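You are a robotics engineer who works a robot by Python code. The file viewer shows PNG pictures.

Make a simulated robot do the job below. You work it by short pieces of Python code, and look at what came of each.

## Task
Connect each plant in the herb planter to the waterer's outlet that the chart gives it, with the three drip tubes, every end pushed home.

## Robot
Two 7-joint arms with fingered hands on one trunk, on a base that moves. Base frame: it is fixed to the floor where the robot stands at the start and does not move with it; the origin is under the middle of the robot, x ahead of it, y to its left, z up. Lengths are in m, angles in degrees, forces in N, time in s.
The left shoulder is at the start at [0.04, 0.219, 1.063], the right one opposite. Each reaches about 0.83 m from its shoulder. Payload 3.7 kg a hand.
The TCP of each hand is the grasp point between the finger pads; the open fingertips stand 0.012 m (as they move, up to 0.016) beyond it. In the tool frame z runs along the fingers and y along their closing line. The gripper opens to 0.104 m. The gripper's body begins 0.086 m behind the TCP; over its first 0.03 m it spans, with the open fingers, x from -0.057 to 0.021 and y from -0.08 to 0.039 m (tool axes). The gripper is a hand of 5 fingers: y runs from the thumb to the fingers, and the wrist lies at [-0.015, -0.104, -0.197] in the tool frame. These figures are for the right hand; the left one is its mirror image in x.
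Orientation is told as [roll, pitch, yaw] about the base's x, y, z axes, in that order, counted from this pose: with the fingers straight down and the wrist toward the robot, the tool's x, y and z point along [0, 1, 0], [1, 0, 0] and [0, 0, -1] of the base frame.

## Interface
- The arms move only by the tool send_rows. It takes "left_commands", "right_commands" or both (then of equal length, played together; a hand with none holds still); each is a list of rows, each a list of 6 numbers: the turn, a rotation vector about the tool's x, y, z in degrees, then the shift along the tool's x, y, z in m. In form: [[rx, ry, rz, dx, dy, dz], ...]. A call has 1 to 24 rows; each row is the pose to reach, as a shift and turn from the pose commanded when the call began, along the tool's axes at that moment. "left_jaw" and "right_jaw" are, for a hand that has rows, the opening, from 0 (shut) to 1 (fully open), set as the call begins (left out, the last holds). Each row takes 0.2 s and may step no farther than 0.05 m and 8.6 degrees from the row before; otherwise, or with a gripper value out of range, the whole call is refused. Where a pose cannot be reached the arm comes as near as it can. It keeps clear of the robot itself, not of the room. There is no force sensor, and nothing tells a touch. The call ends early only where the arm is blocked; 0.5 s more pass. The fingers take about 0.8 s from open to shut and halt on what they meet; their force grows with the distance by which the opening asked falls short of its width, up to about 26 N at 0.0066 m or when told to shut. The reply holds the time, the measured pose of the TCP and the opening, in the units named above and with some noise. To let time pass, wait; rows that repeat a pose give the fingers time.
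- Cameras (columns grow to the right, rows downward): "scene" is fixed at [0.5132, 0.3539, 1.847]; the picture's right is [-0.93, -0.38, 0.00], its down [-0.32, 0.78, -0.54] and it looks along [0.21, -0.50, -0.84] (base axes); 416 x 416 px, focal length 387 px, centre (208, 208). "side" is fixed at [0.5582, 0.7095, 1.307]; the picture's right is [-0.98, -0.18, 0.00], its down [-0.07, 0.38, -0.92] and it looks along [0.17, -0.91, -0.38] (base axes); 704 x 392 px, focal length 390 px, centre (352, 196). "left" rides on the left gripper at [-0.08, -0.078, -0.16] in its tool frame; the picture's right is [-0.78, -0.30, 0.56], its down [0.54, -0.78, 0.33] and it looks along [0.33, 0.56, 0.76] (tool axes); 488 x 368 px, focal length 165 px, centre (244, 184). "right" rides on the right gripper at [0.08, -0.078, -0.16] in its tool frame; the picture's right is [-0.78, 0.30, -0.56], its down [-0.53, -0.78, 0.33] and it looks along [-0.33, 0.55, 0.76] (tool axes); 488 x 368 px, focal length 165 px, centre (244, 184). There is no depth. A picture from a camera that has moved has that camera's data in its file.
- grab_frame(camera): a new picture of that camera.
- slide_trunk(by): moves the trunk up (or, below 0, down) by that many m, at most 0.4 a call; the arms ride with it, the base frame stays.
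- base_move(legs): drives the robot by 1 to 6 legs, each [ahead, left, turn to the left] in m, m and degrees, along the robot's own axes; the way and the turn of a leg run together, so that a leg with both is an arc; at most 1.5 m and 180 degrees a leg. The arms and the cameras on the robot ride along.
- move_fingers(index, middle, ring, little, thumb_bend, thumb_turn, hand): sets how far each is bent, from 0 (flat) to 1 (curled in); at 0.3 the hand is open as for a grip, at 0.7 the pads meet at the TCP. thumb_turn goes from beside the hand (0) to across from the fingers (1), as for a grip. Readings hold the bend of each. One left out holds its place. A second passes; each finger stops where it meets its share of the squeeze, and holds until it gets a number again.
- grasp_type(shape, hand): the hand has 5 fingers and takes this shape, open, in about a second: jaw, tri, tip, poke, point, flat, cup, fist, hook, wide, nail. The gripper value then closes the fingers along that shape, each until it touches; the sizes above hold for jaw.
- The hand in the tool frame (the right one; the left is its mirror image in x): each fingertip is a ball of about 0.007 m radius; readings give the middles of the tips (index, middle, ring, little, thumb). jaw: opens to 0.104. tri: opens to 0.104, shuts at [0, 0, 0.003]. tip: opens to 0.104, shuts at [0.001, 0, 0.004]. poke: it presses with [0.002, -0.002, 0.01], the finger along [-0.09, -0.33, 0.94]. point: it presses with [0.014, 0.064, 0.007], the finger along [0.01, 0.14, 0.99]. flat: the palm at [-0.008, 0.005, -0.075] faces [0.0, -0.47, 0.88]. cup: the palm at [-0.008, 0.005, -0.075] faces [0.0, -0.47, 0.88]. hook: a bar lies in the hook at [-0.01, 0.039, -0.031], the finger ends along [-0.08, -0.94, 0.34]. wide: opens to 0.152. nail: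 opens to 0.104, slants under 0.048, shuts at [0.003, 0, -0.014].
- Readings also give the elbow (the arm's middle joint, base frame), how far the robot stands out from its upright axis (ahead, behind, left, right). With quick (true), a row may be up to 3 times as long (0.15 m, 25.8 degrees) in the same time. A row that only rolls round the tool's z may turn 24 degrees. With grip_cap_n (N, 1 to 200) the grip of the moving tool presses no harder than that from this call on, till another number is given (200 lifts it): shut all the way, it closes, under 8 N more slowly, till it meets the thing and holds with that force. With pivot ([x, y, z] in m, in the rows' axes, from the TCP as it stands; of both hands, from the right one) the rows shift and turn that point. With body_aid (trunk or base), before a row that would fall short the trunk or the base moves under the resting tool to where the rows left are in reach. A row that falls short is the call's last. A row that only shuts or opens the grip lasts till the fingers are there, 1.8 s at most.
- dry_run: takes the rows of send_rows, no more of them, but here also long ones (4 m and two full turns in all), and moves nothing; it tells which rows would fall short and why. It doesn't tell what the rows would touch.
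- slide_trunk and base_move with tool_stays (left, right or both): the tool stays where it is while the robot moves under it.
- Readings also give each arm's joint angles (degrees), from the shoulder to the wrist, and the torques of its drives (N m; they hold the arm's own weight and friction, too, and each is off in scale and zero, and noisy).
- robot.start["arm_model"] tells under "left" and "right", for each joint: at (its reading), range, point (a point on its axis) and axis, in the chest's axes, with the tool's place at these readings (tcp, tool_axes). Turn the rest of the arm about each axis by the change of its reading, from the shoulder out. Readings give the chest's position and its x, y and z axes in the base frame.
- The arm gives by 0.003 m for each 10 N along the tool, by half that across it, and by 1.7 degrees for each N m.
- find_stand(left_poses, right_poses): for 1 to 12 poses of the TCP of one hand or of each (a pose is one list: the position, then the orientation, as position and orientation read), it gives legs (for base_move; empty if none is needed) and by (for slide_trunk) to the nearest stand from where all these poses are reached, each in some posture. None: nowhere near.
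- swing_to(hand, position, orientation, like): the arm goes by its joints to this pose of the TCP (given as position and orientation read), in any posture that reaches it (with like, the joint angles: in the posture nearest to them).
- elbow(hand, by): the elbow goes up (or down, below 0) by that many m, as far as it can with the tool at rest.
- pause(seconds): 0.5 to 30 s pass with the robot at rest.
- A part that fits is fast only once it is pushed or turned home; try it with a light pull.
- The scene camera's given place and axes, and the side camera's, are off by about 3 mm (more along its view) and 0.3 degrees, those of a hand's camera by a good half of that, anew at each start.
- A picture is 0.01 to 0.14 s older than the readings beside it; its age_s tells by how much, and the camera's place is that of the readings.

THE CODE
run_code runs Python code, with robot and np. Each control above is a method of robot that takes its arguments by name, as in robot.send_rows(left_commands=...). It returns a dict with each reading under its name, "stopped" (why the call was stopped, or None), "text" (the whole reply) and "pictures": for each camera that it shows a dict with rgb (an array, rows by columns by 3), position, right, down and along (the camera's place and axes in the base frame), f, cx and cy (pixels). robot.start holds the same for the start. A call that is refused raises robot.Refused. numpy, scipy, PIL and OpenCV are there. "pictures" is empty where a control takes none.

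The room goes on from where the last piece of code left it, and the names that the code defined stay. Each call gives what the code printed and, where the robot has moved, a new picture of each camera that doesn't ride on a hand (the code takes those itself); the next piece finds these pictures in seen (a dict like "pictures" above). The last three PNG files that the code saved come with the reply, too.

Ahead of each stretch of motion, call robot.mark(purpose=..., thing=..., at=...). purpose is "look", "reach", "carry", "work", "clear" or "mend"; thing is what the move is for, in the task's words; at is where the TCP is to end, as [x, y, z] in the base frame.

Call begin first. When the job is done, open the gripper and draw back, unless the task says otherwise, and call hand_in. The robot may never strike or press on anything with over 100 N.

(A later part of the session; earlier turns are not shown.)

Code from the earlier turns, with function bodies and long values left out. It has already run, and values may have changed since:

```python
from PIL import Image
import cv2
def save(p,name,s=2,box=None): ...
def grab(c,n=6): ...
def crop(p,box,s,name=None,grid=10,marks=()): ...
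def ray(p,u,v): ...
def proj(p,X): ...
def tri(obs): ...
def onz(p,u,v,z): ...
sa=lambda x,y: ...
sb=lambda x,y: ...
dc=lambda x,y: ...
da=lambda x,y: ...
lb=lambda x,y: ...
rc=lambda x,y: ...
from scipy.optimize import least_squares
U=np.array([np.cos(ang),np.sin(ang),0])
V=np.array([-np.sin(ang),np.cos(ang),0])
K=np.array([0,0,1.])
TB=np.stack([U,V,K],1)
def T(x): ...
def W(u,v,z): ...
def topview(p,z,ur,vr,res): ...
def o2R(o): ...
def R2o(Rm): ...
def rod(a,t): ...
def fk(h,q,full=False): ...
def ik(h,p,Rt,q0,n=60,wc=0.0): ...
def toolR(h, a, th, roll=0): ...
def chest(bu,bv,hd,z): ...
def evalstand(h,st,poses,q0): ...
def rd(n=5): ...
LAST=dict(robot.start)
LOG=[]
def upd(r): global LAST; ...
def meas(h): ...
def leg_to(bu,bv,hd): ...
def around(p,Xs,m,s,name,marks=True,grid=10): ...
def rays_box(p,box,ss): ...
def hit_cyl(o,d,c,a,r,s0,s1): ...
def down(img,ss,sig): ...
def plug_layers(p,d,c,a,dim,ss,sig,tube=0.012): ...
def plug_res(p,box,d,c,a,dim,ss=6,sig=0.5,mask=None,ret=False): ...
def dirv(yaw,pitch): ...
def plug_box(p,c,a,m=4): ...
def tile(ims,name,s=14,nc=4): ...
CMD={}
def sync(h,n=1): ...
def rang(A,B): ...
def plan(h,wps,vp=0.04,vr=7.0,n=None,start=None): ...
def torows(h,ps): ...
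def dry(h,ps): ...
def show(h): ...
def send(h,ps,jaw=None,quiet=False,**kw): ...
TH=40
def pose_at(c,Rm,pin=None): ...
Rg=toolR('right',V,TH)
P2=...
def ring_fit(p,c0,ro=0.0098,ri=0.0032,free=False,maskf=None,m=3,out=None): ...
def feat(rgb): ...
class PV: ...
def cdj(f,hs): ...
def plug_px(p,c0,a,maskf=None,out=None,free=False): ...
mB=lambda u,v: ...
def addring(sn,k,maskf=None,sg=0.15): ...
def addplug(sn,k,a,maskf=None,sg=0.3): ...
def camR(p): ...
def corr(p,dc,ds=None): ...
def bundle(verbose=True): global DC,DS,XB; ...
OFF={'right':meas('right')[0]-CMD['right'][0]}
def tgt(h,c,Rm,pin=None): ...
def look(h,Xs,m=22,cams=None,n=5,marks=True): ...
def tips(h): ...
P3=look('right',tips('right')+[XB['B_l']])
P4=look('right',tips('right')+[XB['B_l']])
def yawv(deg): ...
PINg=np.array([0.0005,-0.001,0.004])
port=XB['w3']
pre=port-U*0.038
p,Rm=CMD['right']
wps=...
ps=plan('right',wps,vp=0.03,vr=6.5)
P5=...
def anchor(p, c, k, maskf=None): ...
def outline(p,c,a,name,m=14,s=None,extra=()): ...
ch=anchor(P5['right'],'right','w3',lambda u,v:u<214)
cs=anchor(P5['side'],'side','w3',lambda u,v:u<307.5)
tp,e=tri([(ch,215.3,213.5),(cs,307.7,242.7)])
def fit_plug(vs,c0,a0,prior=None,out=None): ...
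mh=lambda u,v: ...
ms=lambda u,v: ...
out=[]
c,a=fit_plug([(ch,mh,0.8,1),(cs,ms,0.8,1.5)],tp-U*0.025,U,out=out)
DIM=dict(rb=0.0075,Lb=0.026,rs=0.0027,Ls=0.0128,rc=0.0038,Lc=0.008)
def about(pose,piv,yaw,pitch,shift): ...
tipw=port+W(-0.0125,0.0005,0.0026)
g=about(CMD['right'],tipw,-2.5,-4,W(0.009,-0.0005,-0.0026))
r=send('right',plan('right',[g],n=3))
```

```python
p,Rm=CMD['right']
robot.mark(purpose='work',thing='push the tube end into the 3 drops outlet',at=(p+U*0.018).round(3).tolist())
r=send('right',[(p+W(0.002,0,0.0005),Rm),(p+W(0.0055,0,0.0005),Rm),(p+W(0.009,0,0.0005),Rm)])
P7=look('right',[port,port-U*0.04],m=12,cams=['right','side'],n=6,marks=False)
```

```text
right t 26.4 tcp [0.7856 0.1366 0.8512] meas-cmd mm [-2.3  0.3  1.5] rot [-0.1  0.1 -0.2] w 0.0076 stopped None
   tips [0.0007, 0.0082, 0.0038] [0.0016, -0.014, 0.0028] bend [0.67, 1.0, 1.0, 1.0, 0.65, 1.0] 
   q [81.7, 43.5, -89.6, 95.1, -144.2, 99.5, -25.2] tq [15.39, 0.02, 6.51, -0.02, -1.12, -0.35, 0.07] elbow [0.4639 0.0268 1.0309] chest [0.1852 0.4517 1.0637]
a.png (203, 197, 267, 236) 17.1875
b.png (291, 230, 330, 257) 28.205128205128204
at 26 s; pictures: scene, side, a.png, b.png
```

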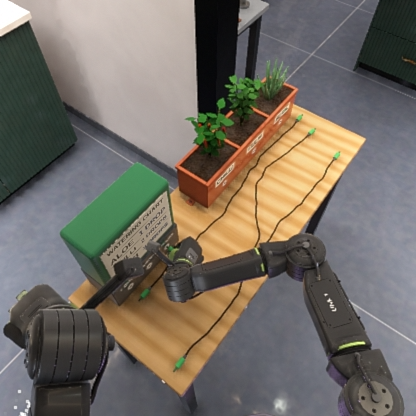

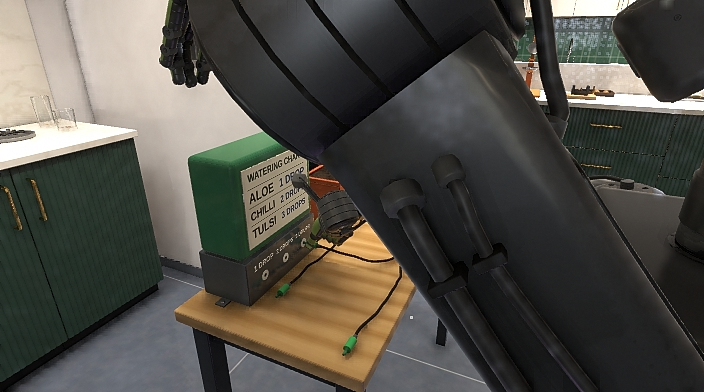

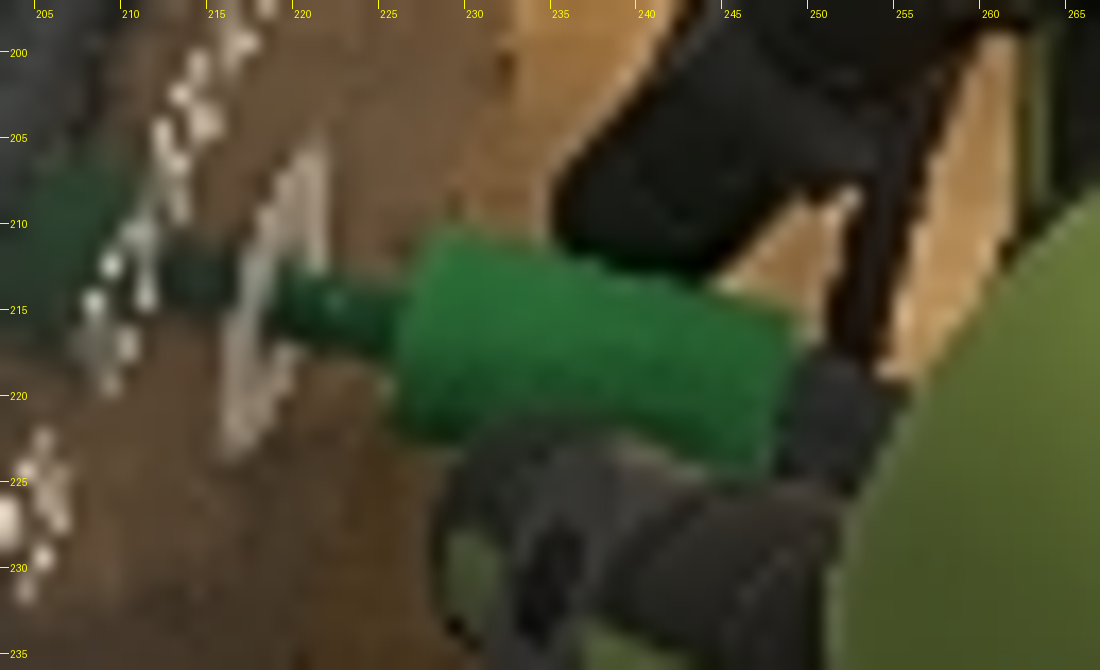

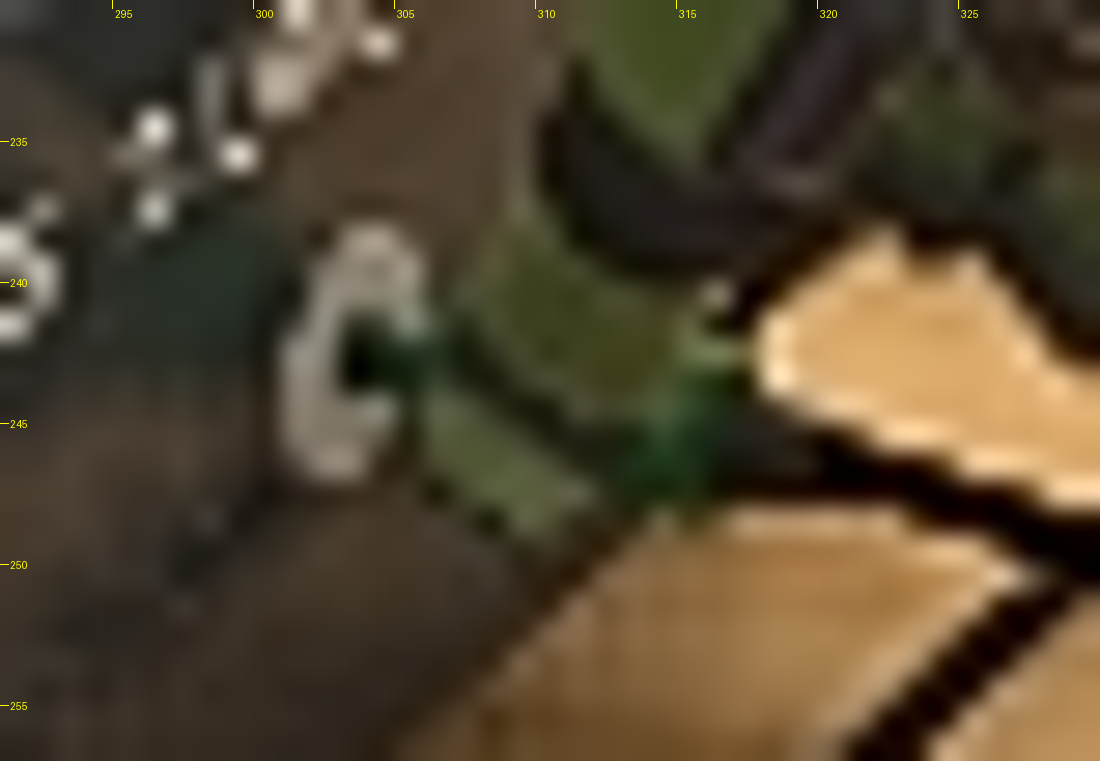

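```python
def force(h,base):
    q=np.array(LAST[h+'_joint angles']);pp,Rr,pts,axs=fk(h,q,True);Rc=np.array(LAST['chest axes']).T
    J=np.cross(axs,pp-pts);dt=np.array(LAST[h+'_joint torques'])-np.array(base[h+'_joint torques']);w=1/np.array([.5,.5,.3,.3,.08,.08,.05])
    F=np.linalg.lstsq(J*w[:,None],dt*w,rcond=None)[0];return np.round((Rc@F)@TB,1)
BASE=LOG[-2];print('force before',force('right',BASE))
p,Rm=CMD['right']
r=send('right',[(p+U*d,Rm) for d in (0.003,0.006,0.009,0.011)])
print('force',force('right',BASE))
P8=look('right',[port,port-U*0.04],m=12,cams=['right','side'],n=6,marks=False)
```

```text
force before [ 3.3  0.2 -0.2]
right t 27.5 tcp [0.7929 0.1366 0.8507] meas-cmd mm [-6.   0.3  1. ] rot [ 0.02  0.5  -0.2 ] w 0.006 stopped None
   tips [0.0007, 0.0082, 0.0038] [-0.001, -0.0135, 0.0019] bend [0.67, 1.0, 1.0, 1.0, 0.65, 1.0] 
   q [81.9, 42.2, -89.6, 92.2, -144.0, 98.5, -26.4] tq [17.61, -0.8, 7.4, -1.27, -2.1, -1.89, 0.27] elbow [0.4692 0.0371 1.0298] chest [0.1834 0.4506 1.0649]
force [13.8  0.4 -1.7]
a.png (210, 199, 275, 238) 16.923076923076923
b.png (291, 230, 330, 257) 28.205128205128204
at 27 s; pictures: scene, side, a.png, b.png
```

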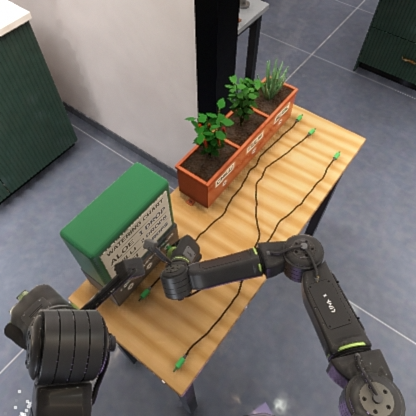

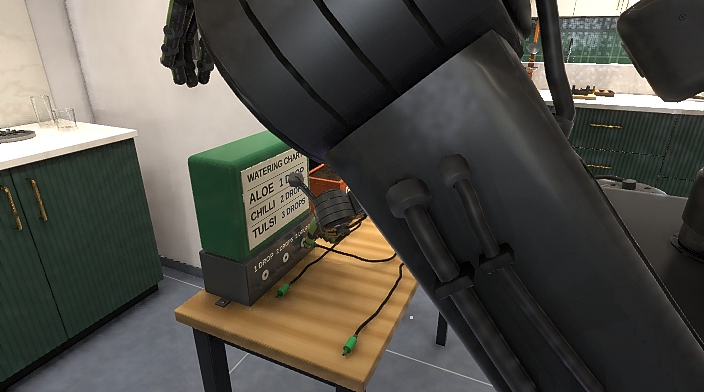

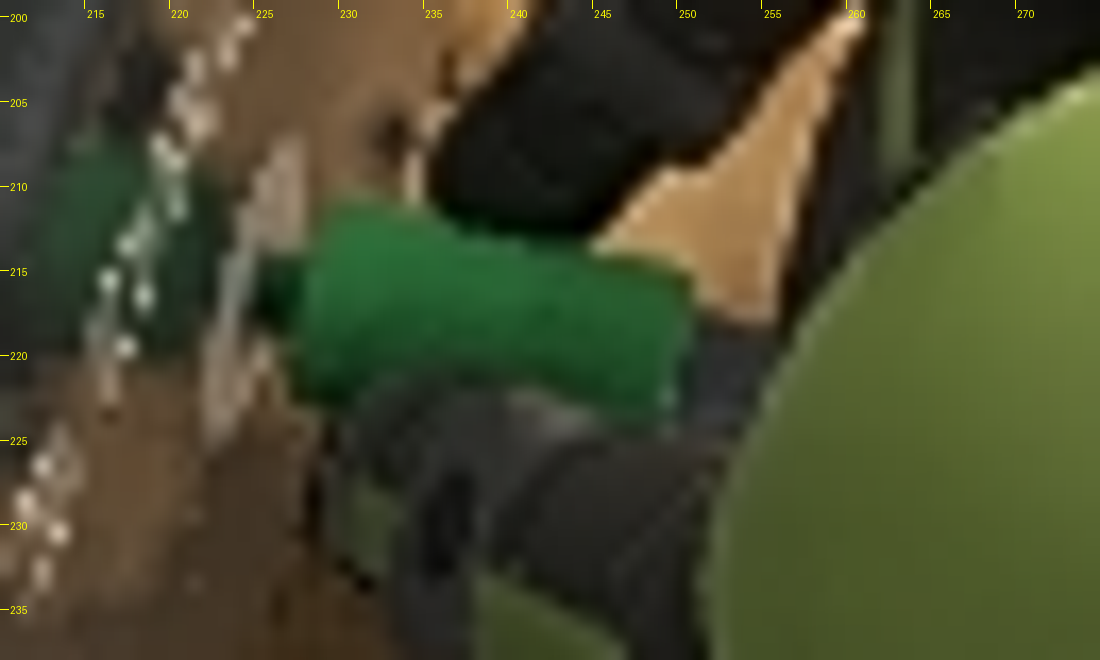

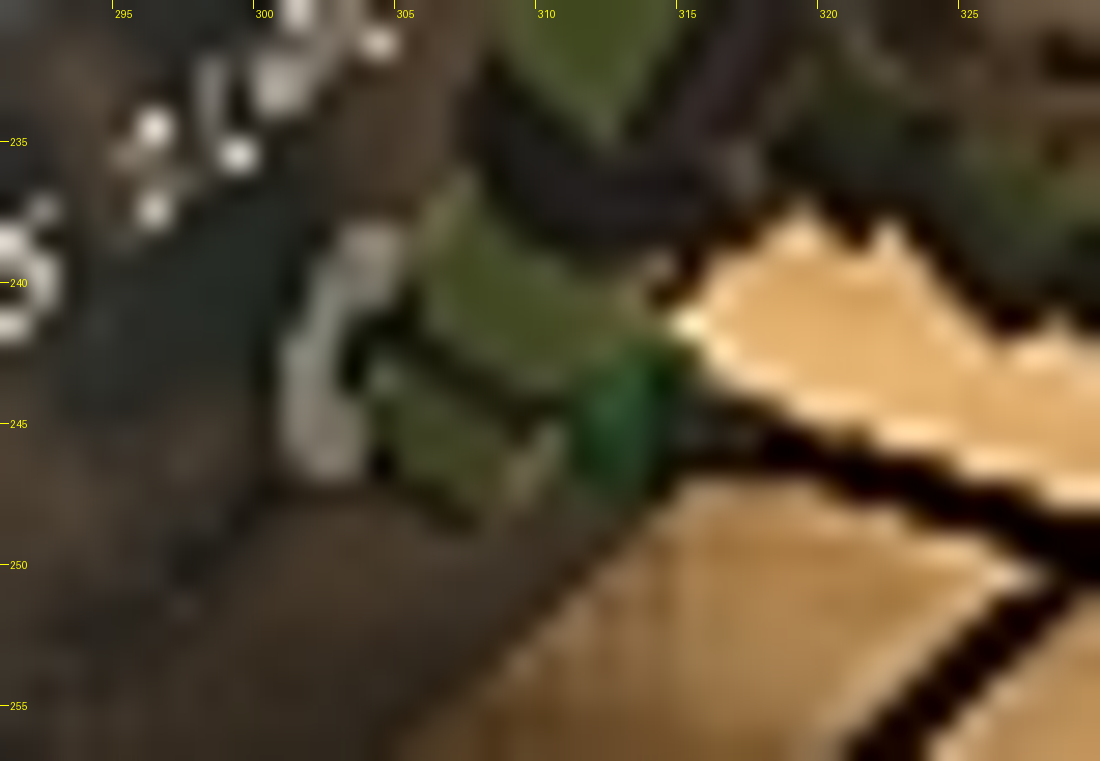

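```python
p,Rm=CMD['right']
r=send('right',[(p+U*d,Rm) for d in (0.0015,0.0035,0.005)],grip_cap_n=200)
print('force',force('right',BASE))
P9=look('right',[port,port-U*0.04],m=12,cams=['right','side'],n=6,marks=False)
```

```text
right t 28.4 tcp [0.7981 0.1363 0.8514] meas-cmd mm [-5.8 -0.   1.7] rot [ 0.03  0.7  -0.1 ] w 0.0052 stopped None
   tips [0.0007, 0.0082, 0.0038] [0.0006, -0.0123, 0.0017] bend [0.67, 1.0, 1.0, 1.0, 0.65, 1.0] 
   q [82.0, 41.7, -89.6, 91.0, -143.9, 98.1, -26.9] tq [18.27, -0.82, 7.96, -1.63, -2.47, -1.95, 0.36] elbow [0.4707 0.0397 1.0308] chest [0.1835 0.4506 1.0649]
force [15.1 -0.2 -0.6]
a.png (214, 199, 278, 239) 17.1875
b.png (291, 230, 330, 257) 28.205128205128204
at 28 s; pictures: scene, side, a.png, b.png
```

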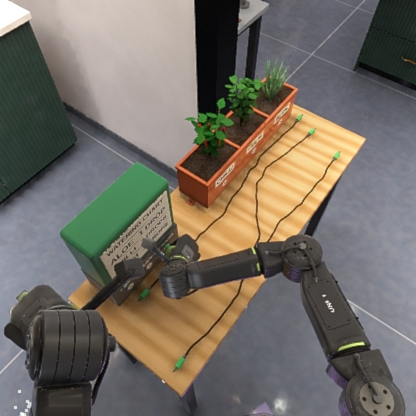

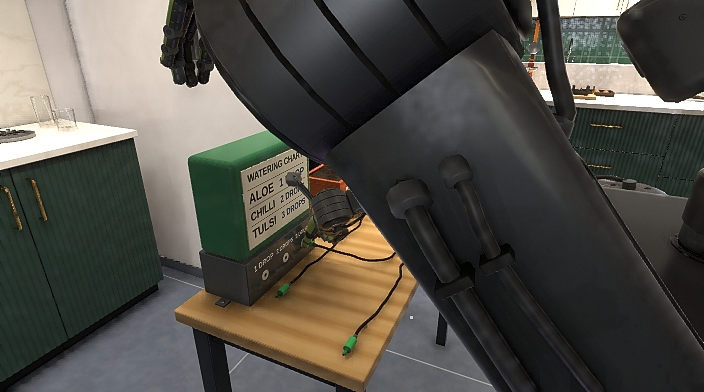

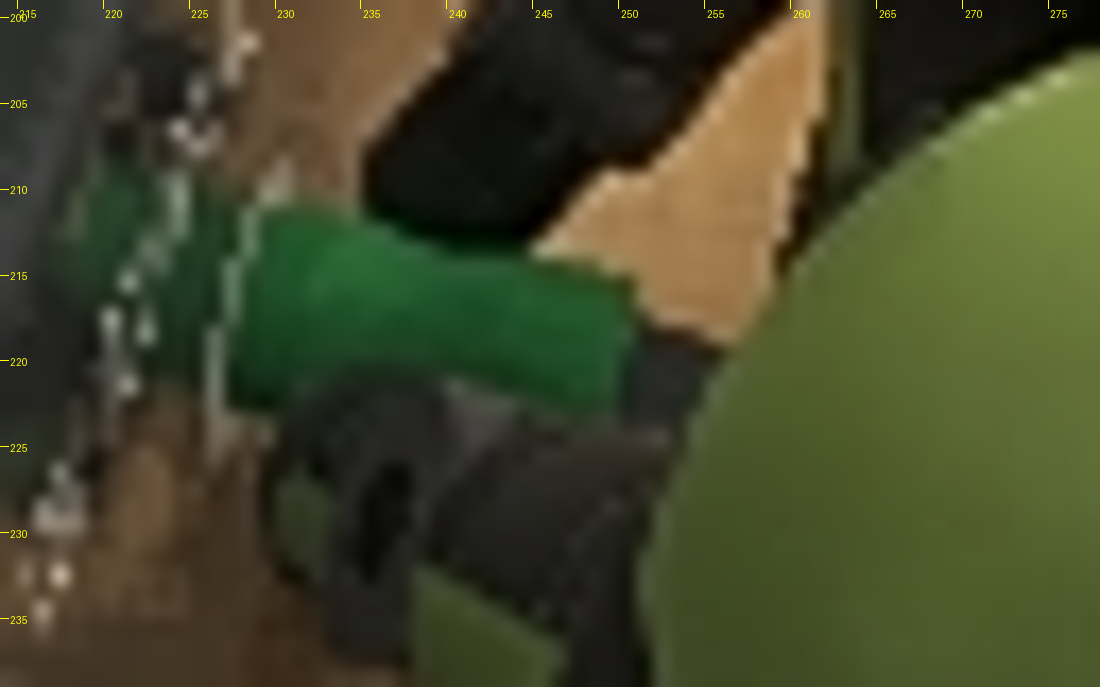

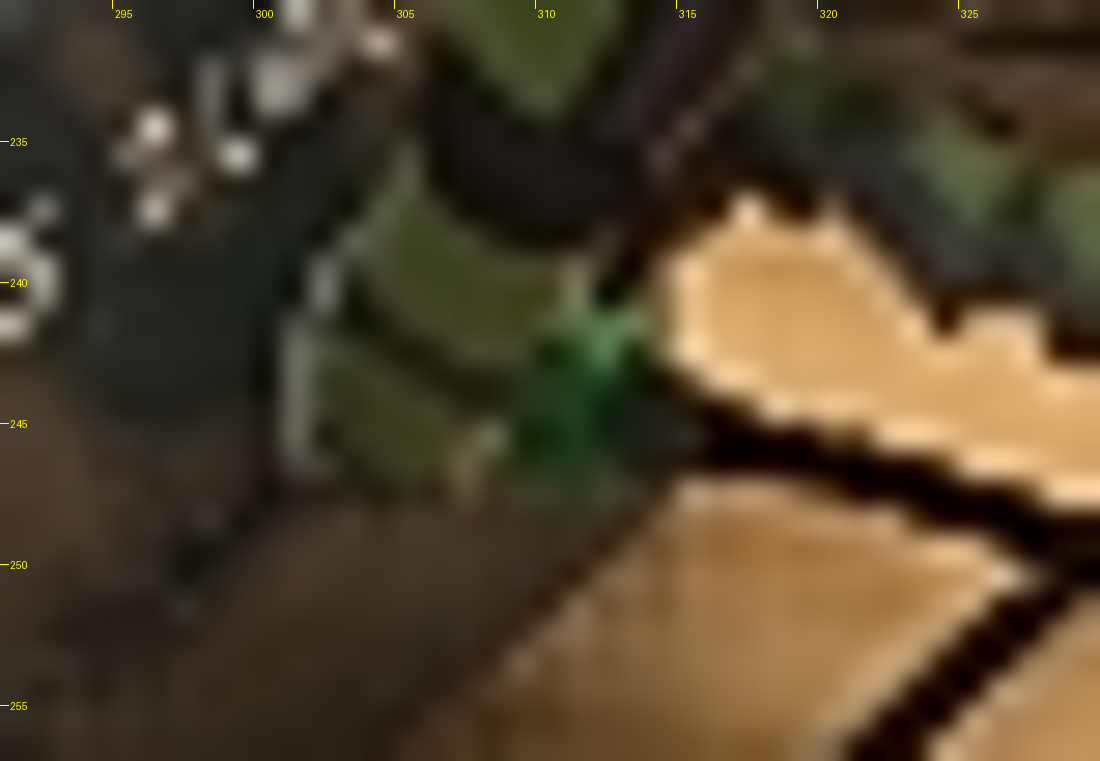

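```python
p,Rm=CMD['right']
r=send('right',[(p+U*0.002,Rm)])
print('force',force('right',BASE))
pa=grab('right',5)
robot.mark(purpose='work',thing='light pull on the tube end in the 3 drops outlet',at=(p-U*0.008).round(3).tolist())
r=send('right',[(p-U*d,Rm) for d in (0.002,0.006,0.009)])
print('force',force('right',BASE))
pb=grab('right',5)
Image.fromarray(np.vstack([np.array(crop(q,(214,199,278,239),14,None,5)) for q in (pa,pb)])).save('a.png')
ps_=grab('side',5);crop(ps_,(291,230,330,257),24,'b.png',5)
```

```text
right t 29.0 tcp [0.7986 0.1363 0.8515] meas-cmd mm [-7.3  0.   1.8] rot [ 0.03  0.7  -0.2 ] w 0.0052 stopped None
   tips [0.0007, 0.0082, 0.0038] [-0.0009, -0.0126, 0.0021] bend [0.67, 1.0, 1.0, 1.0, 0.65, 1.0] 
   q [82.0, 41.6, -89.6, 90.7, -143.8, 98.0, -27.1] tq [18.33, -0.62, 7.68, -1.99, -2.62, -2.13, 0.37] elbow [0.4744 0.0384 1.0289] chest [0.1829 0.4508 1.0649]
force [17.  -0.8 -1.5]
right t 29.9 tcp [0.7966 0.1369 0.8508] meas-cmd mm [1.6 0.6 1.1] rot [ 0.1 -0.   0. ] w 0.0047 stopped None
   tips [0.0007, 0.0082, 0.0038] [-0.0003, -0.0129, 0.0031] bend [0.67, 1.0, 1.0, 1.0, 0.65, 1.0] 
   q [81.9, 42.5, -89.5, 92.8, -144.4, 98.5, -26.0] tq [13.21, 0.8, 5.06, 1.37, -0.08, 0.31, -0.1] elbow [0.4704 0.0354 1.0324] chest [0.187  0.4505 1.0636]
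force [-2.8  1.1 -1.6]
at 30 s; pictures: scene, side, a.png, b.png
```

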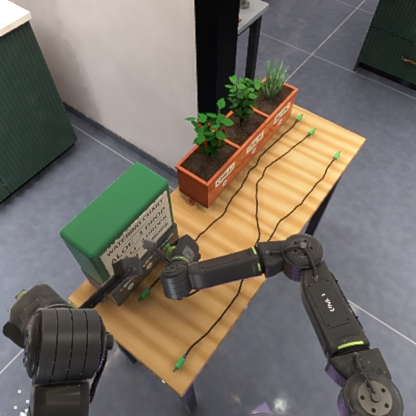

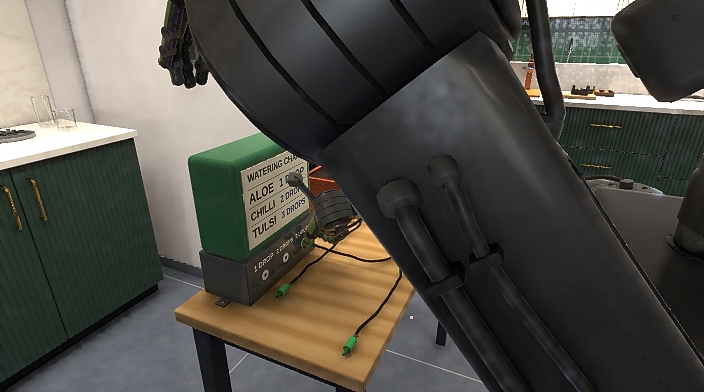

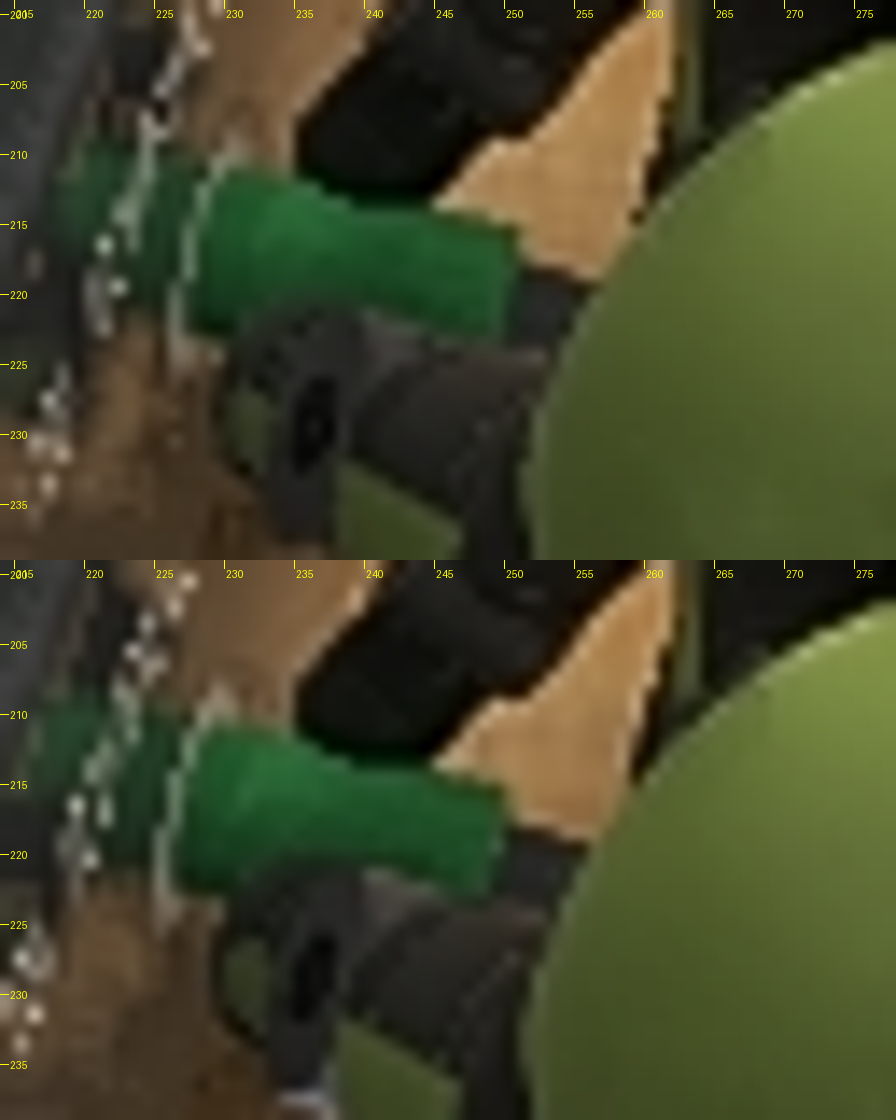

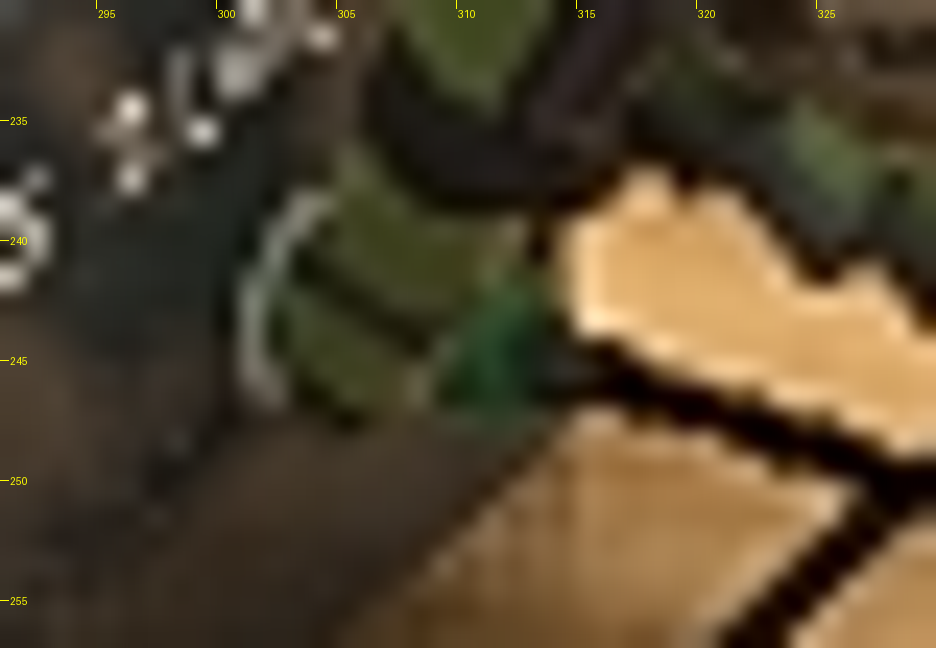

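```python
def in_tool(p,uv,pose,x):
    o,d=ray(p,*uv);o=pose[1].T@(o-pose[0]);d=pose[1].T@d;return np.round(o+d*(x-o[0])/d[0],4)
S2=corr(P2['side'],DC['side']);pose2=(W(0.7169,0.3341,0.8528),Rg)
for nm,uv,x in [('tip',(205+422/5.67,182+643/5.67),0),('DIP',(205+408/5.67,182+592/5.67),0.008),('PIP',(205+412/5.67,182+514/5.67),0.0105),('MCP edge',(205+458/5.67,182+385/5.67),0.008),('mid DIP',(205+516/5.67,182+553/5.67),-0.002),('thumb IP',(205+584/5.67,182+621/5.67),0.009)]:
    print(nm,in_tool(S2,uv,pose2,x))
S4=corr(P4['side'],DC['side']);pose4=(W(0.7176,0.3333,0.8127),Rg)
crop(S4,(265,255,330,330),14,'a.png',5)
S3=corr(P3['side'],DC['side']);crop(S3,(265,255,330,330),14,'b.png',5)
L4=corr(P4['left'],DC['left']);crop(L4,(335,165,420,230),13,'c.png',5,marks=proj(L4,np.array([pose4[0]+Rg@np.array([x,0.041,z]) for x in (0.01,-0.045) for z in (-0.04,-0.06,-0.08,-0.1)])))
```

```text
tip [0.     0.0246 0.002 ]
DIP [ 0.008   0.031  -0.0126]
PIP [ 0.0105  0.0374 -0.0372]
MCP edge [ 0.008   0.0374 -0.0827]
mid DIP [-0.002   0.0019 -0.0345]
thumb IP [ 0.009  -0.0351 -0.0199]
at 30 s; pictures: a.png, b.png, c.png
```

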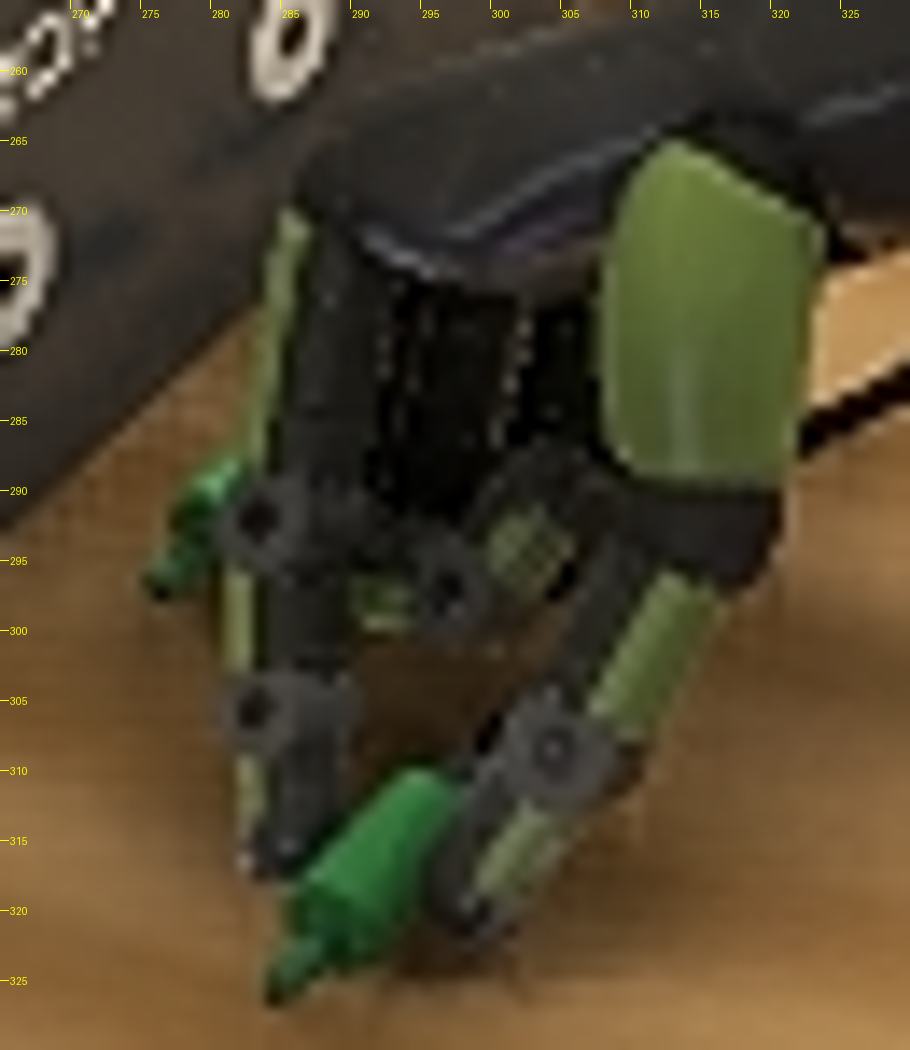

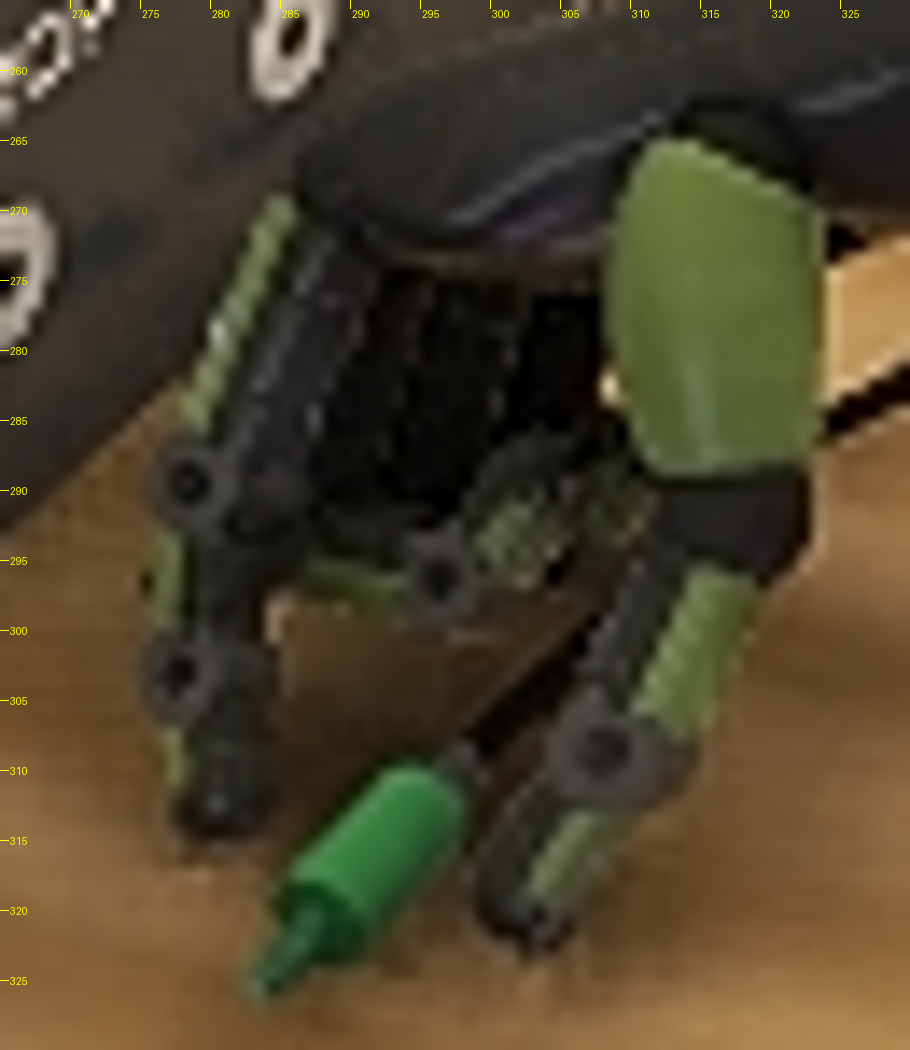

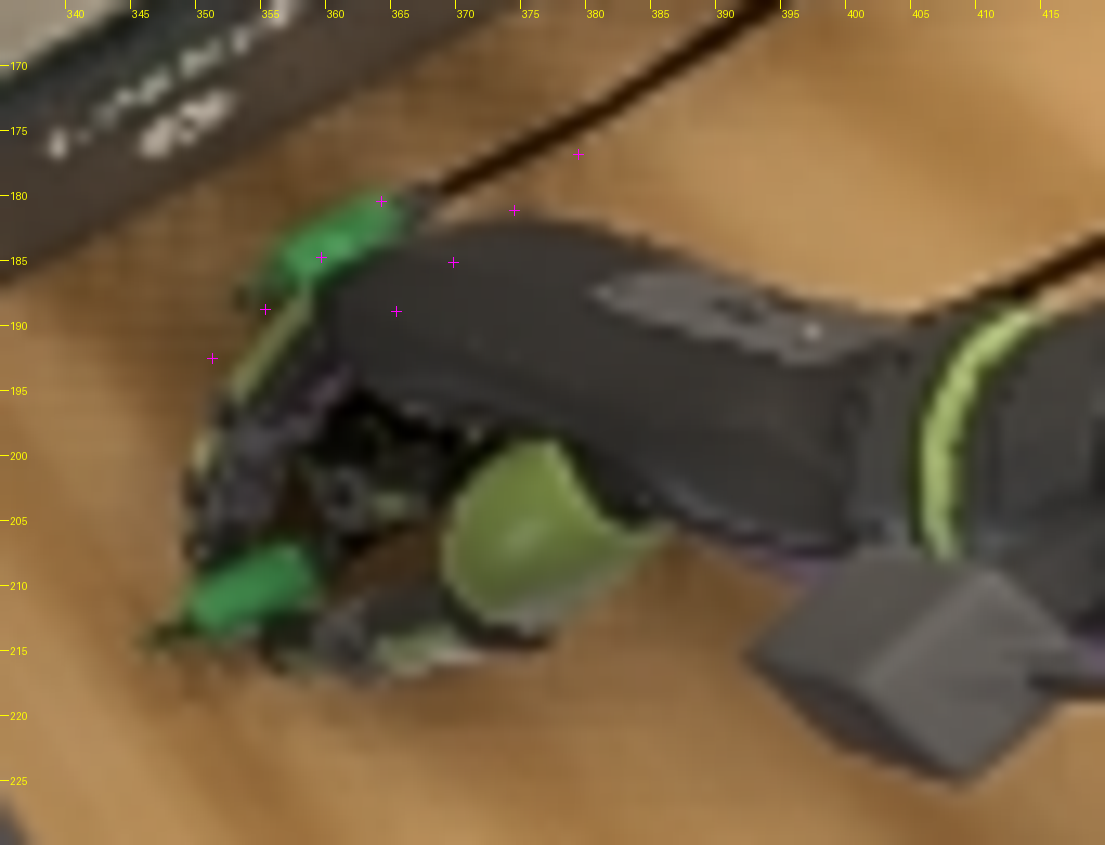

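```python
print('face u from contact',T(onz(corr(pb,DC['right']),227.3,217,0.8486)))
OFF['right']=W(-0.001,0.0005,0.0012)
p,Rm=CMD['right']
RgA=toolR('right',V,TH,-12)
print('tool z',T(RgA[:,2]),'tool y',T(RgA[:,1]))
cA=W(0.7794,0.2708,0.8105)
wps=[(p+W(-0.016,0,0.032),Rm),tgt('right',W(0.745,0.19,0.90),toolR('right',yawv(40),TH,-5)),tgt('right',W(0.762,0.255,0.872),toolR('right',yawv(84),TH,-12)),tgt('right',cA+W(-0.008,0,0.032),RgA)]
ps=[(p+U*0.001,Rm)]+plan('right',wps,vp=0.03,vr=6.5)
r=dry('right',ps)
if 'every row is in reach' in r['text'] and (RgA[:,2]@U)>0:
    robot.mark(purpose='reach',thing='rear drip tube, waterer end',at=tgt('right',cA,RgA)[0].round(3).tolist())
    r=send('right',ps,jaw=0.23)
    P10=look('right',tips('right')+[XB['A_l'],XB['w2']],m=25)
```

```text
face u from contact [0.8101 0.1409 0.8486]
tool z [ 0.1593  0.6428 -0.7493] tool y [0.9781 0.     0.2079]
20 rows; every row is in reach
right fingertips at the last pose, as now bent (base frame): [[0.824, 0.064, 0.844], [0.792, 0.022, 0.883], [0.787, 0.006, 0.878], [0.783, -0.006, 0.873], [0.803, 0.068, 0.84]]
right t 34.4 tcp [0.7729 0.2687 0.8456] meas-cmd mm [1.1 0.8 1.5] rot [ 0.   0.2 -0.1] w 0.0238 stopped None
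   tips [0.0, 0.019, 0.0041] [0.0001, -0.0197, 0.0032] bend [0.6, 0.93, 0.95, 0.96, 0.6, 1.0] 
   q [96.7, 56.5, -118.0, 96.0, -112.3, 6.4, -109.4] tq [13.05, -0.33, 7.16, -0.33, -0.11, -0.95, 0.07] elbow [ 0.4169 -0.0215  1.0759] chest [0.1865 0.4512 1.0625]
a.png (201, 168, 326, 263) 8.8
b.png (252, 232, 317, 315) 13.25301204819277
c.png (333, 136, 399, 212) 14.473684210526315
at 34 s; pictures: scene, side, a.png, b.png, c.png
```

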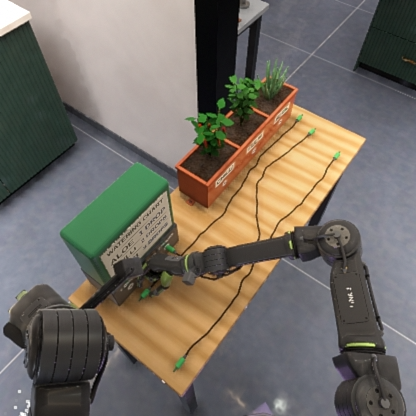

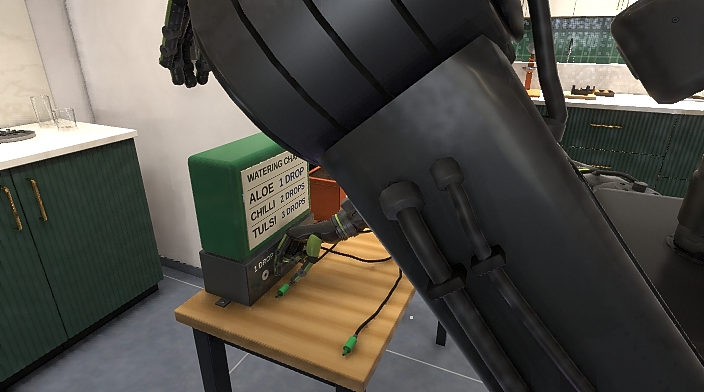

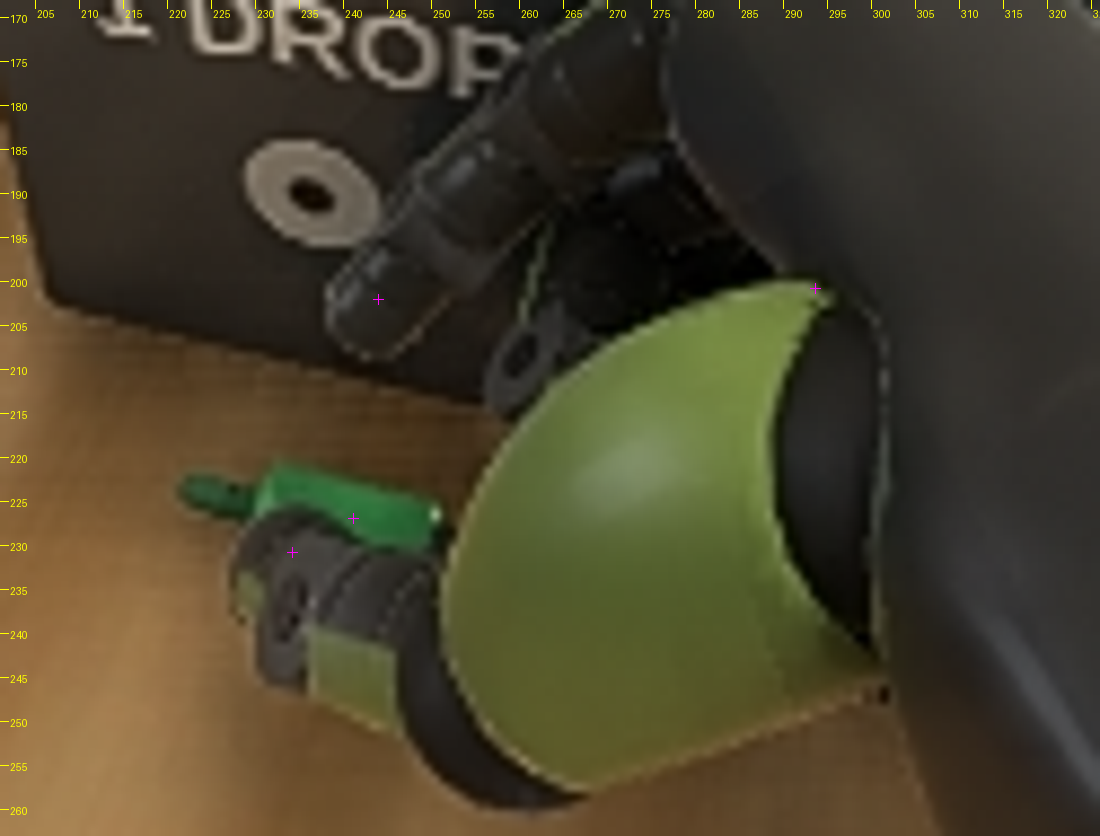

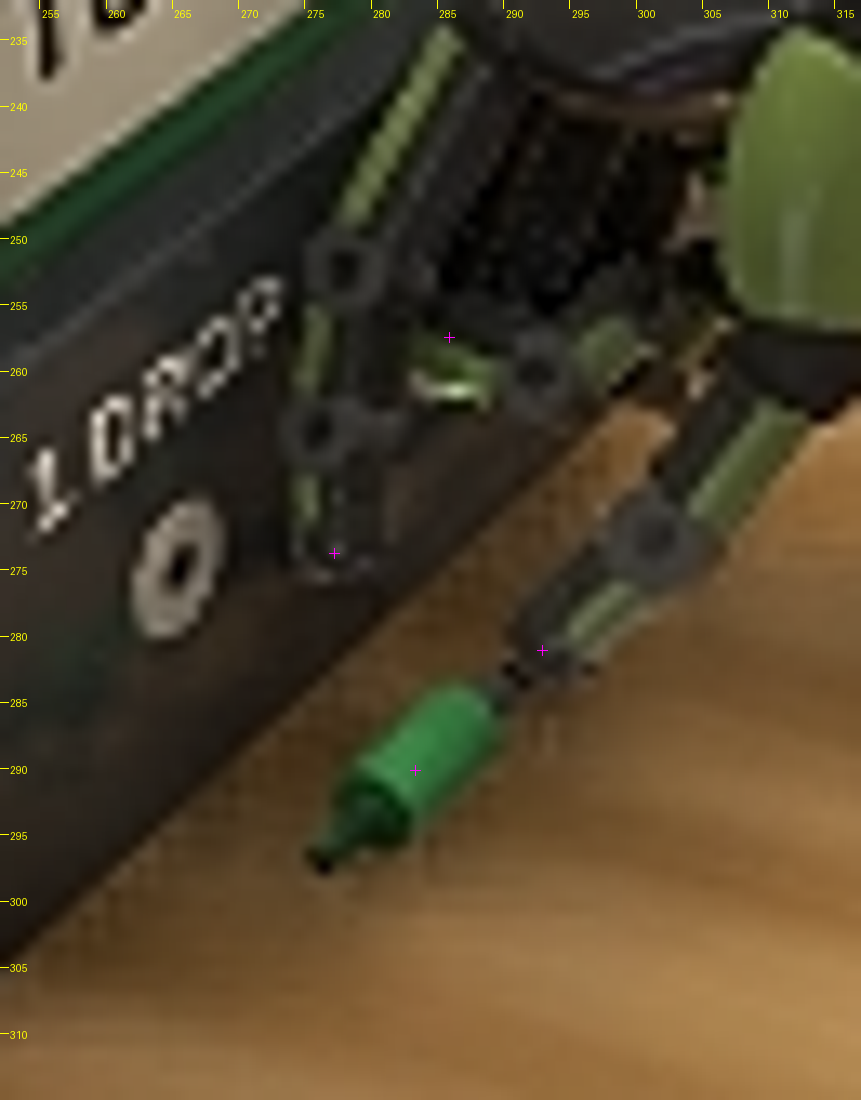

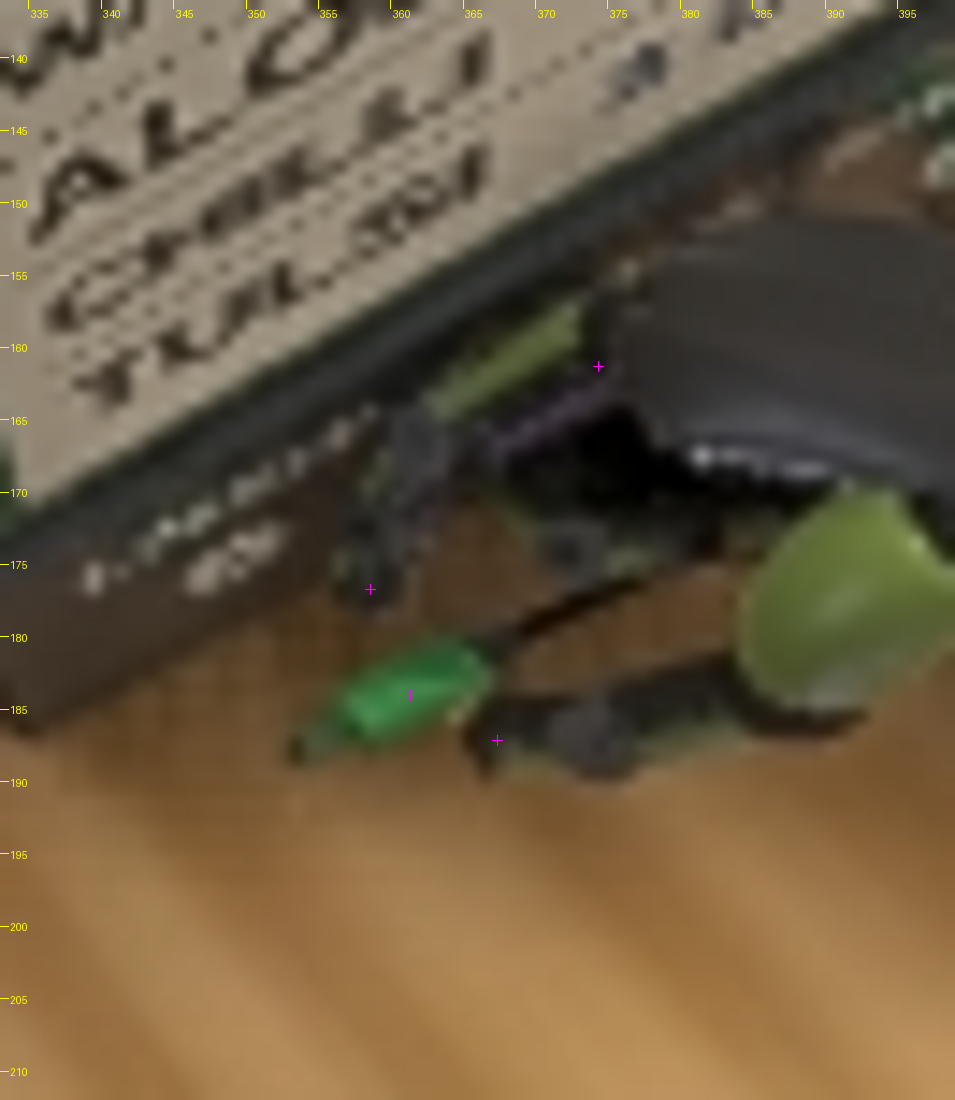

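```python
OFF['right']=W(-0.0005,0.0006,0.0013)
g1=tgt('right',W(0.7772,0.2718,0.8145),RgA)
g2=tgt('right',W(0.7650,0.2718,0.8100),Rg)
ps=plan('right',[tgt('right',W(0.7767,0.2718,0.828),RgA),g1],n=4)+plan('right',[g2],n=4,start=g1)
BASE=LAST
r=send('right',ps);print('force',force('right',BASE))
P11=look('right',tips('right'),m=22)
```

```text
right t 36.4 tcp [0.7665 0.2694 0.8121] meas-cmd mm [1.  0.7 0.5] rot [ 0.2  0.1 -0. ] w 0.0218 stopped None
   tips [0.0, 0.019, 0.0041] [0.0001, -0.0197, 0.0032] bend [0.6, 0.93, 0.95, 0.96, 0.62, 1.0] 
   q [111.9, 42.6, -147.1, 90.2, -143.2, -7.2, -57.0] tq [14.37, -2.43, 4.81, -2.42, 0.15, -0.46, -0.07] elbow [0.4581 0.0297 1.1356] chest [0.1868 0.4514 1.0625]
force [ 2.3 -1.6 -1.3]
a.png (205, 173, 272, 259) 12.790697674418604
b.png (258, 267, 318, 316) 18.333333333333332
c.png (338, 160, 390, 214) 20.37037037037037
at 36 s; pictures: scene, side, a.png, b.png, c.png
```

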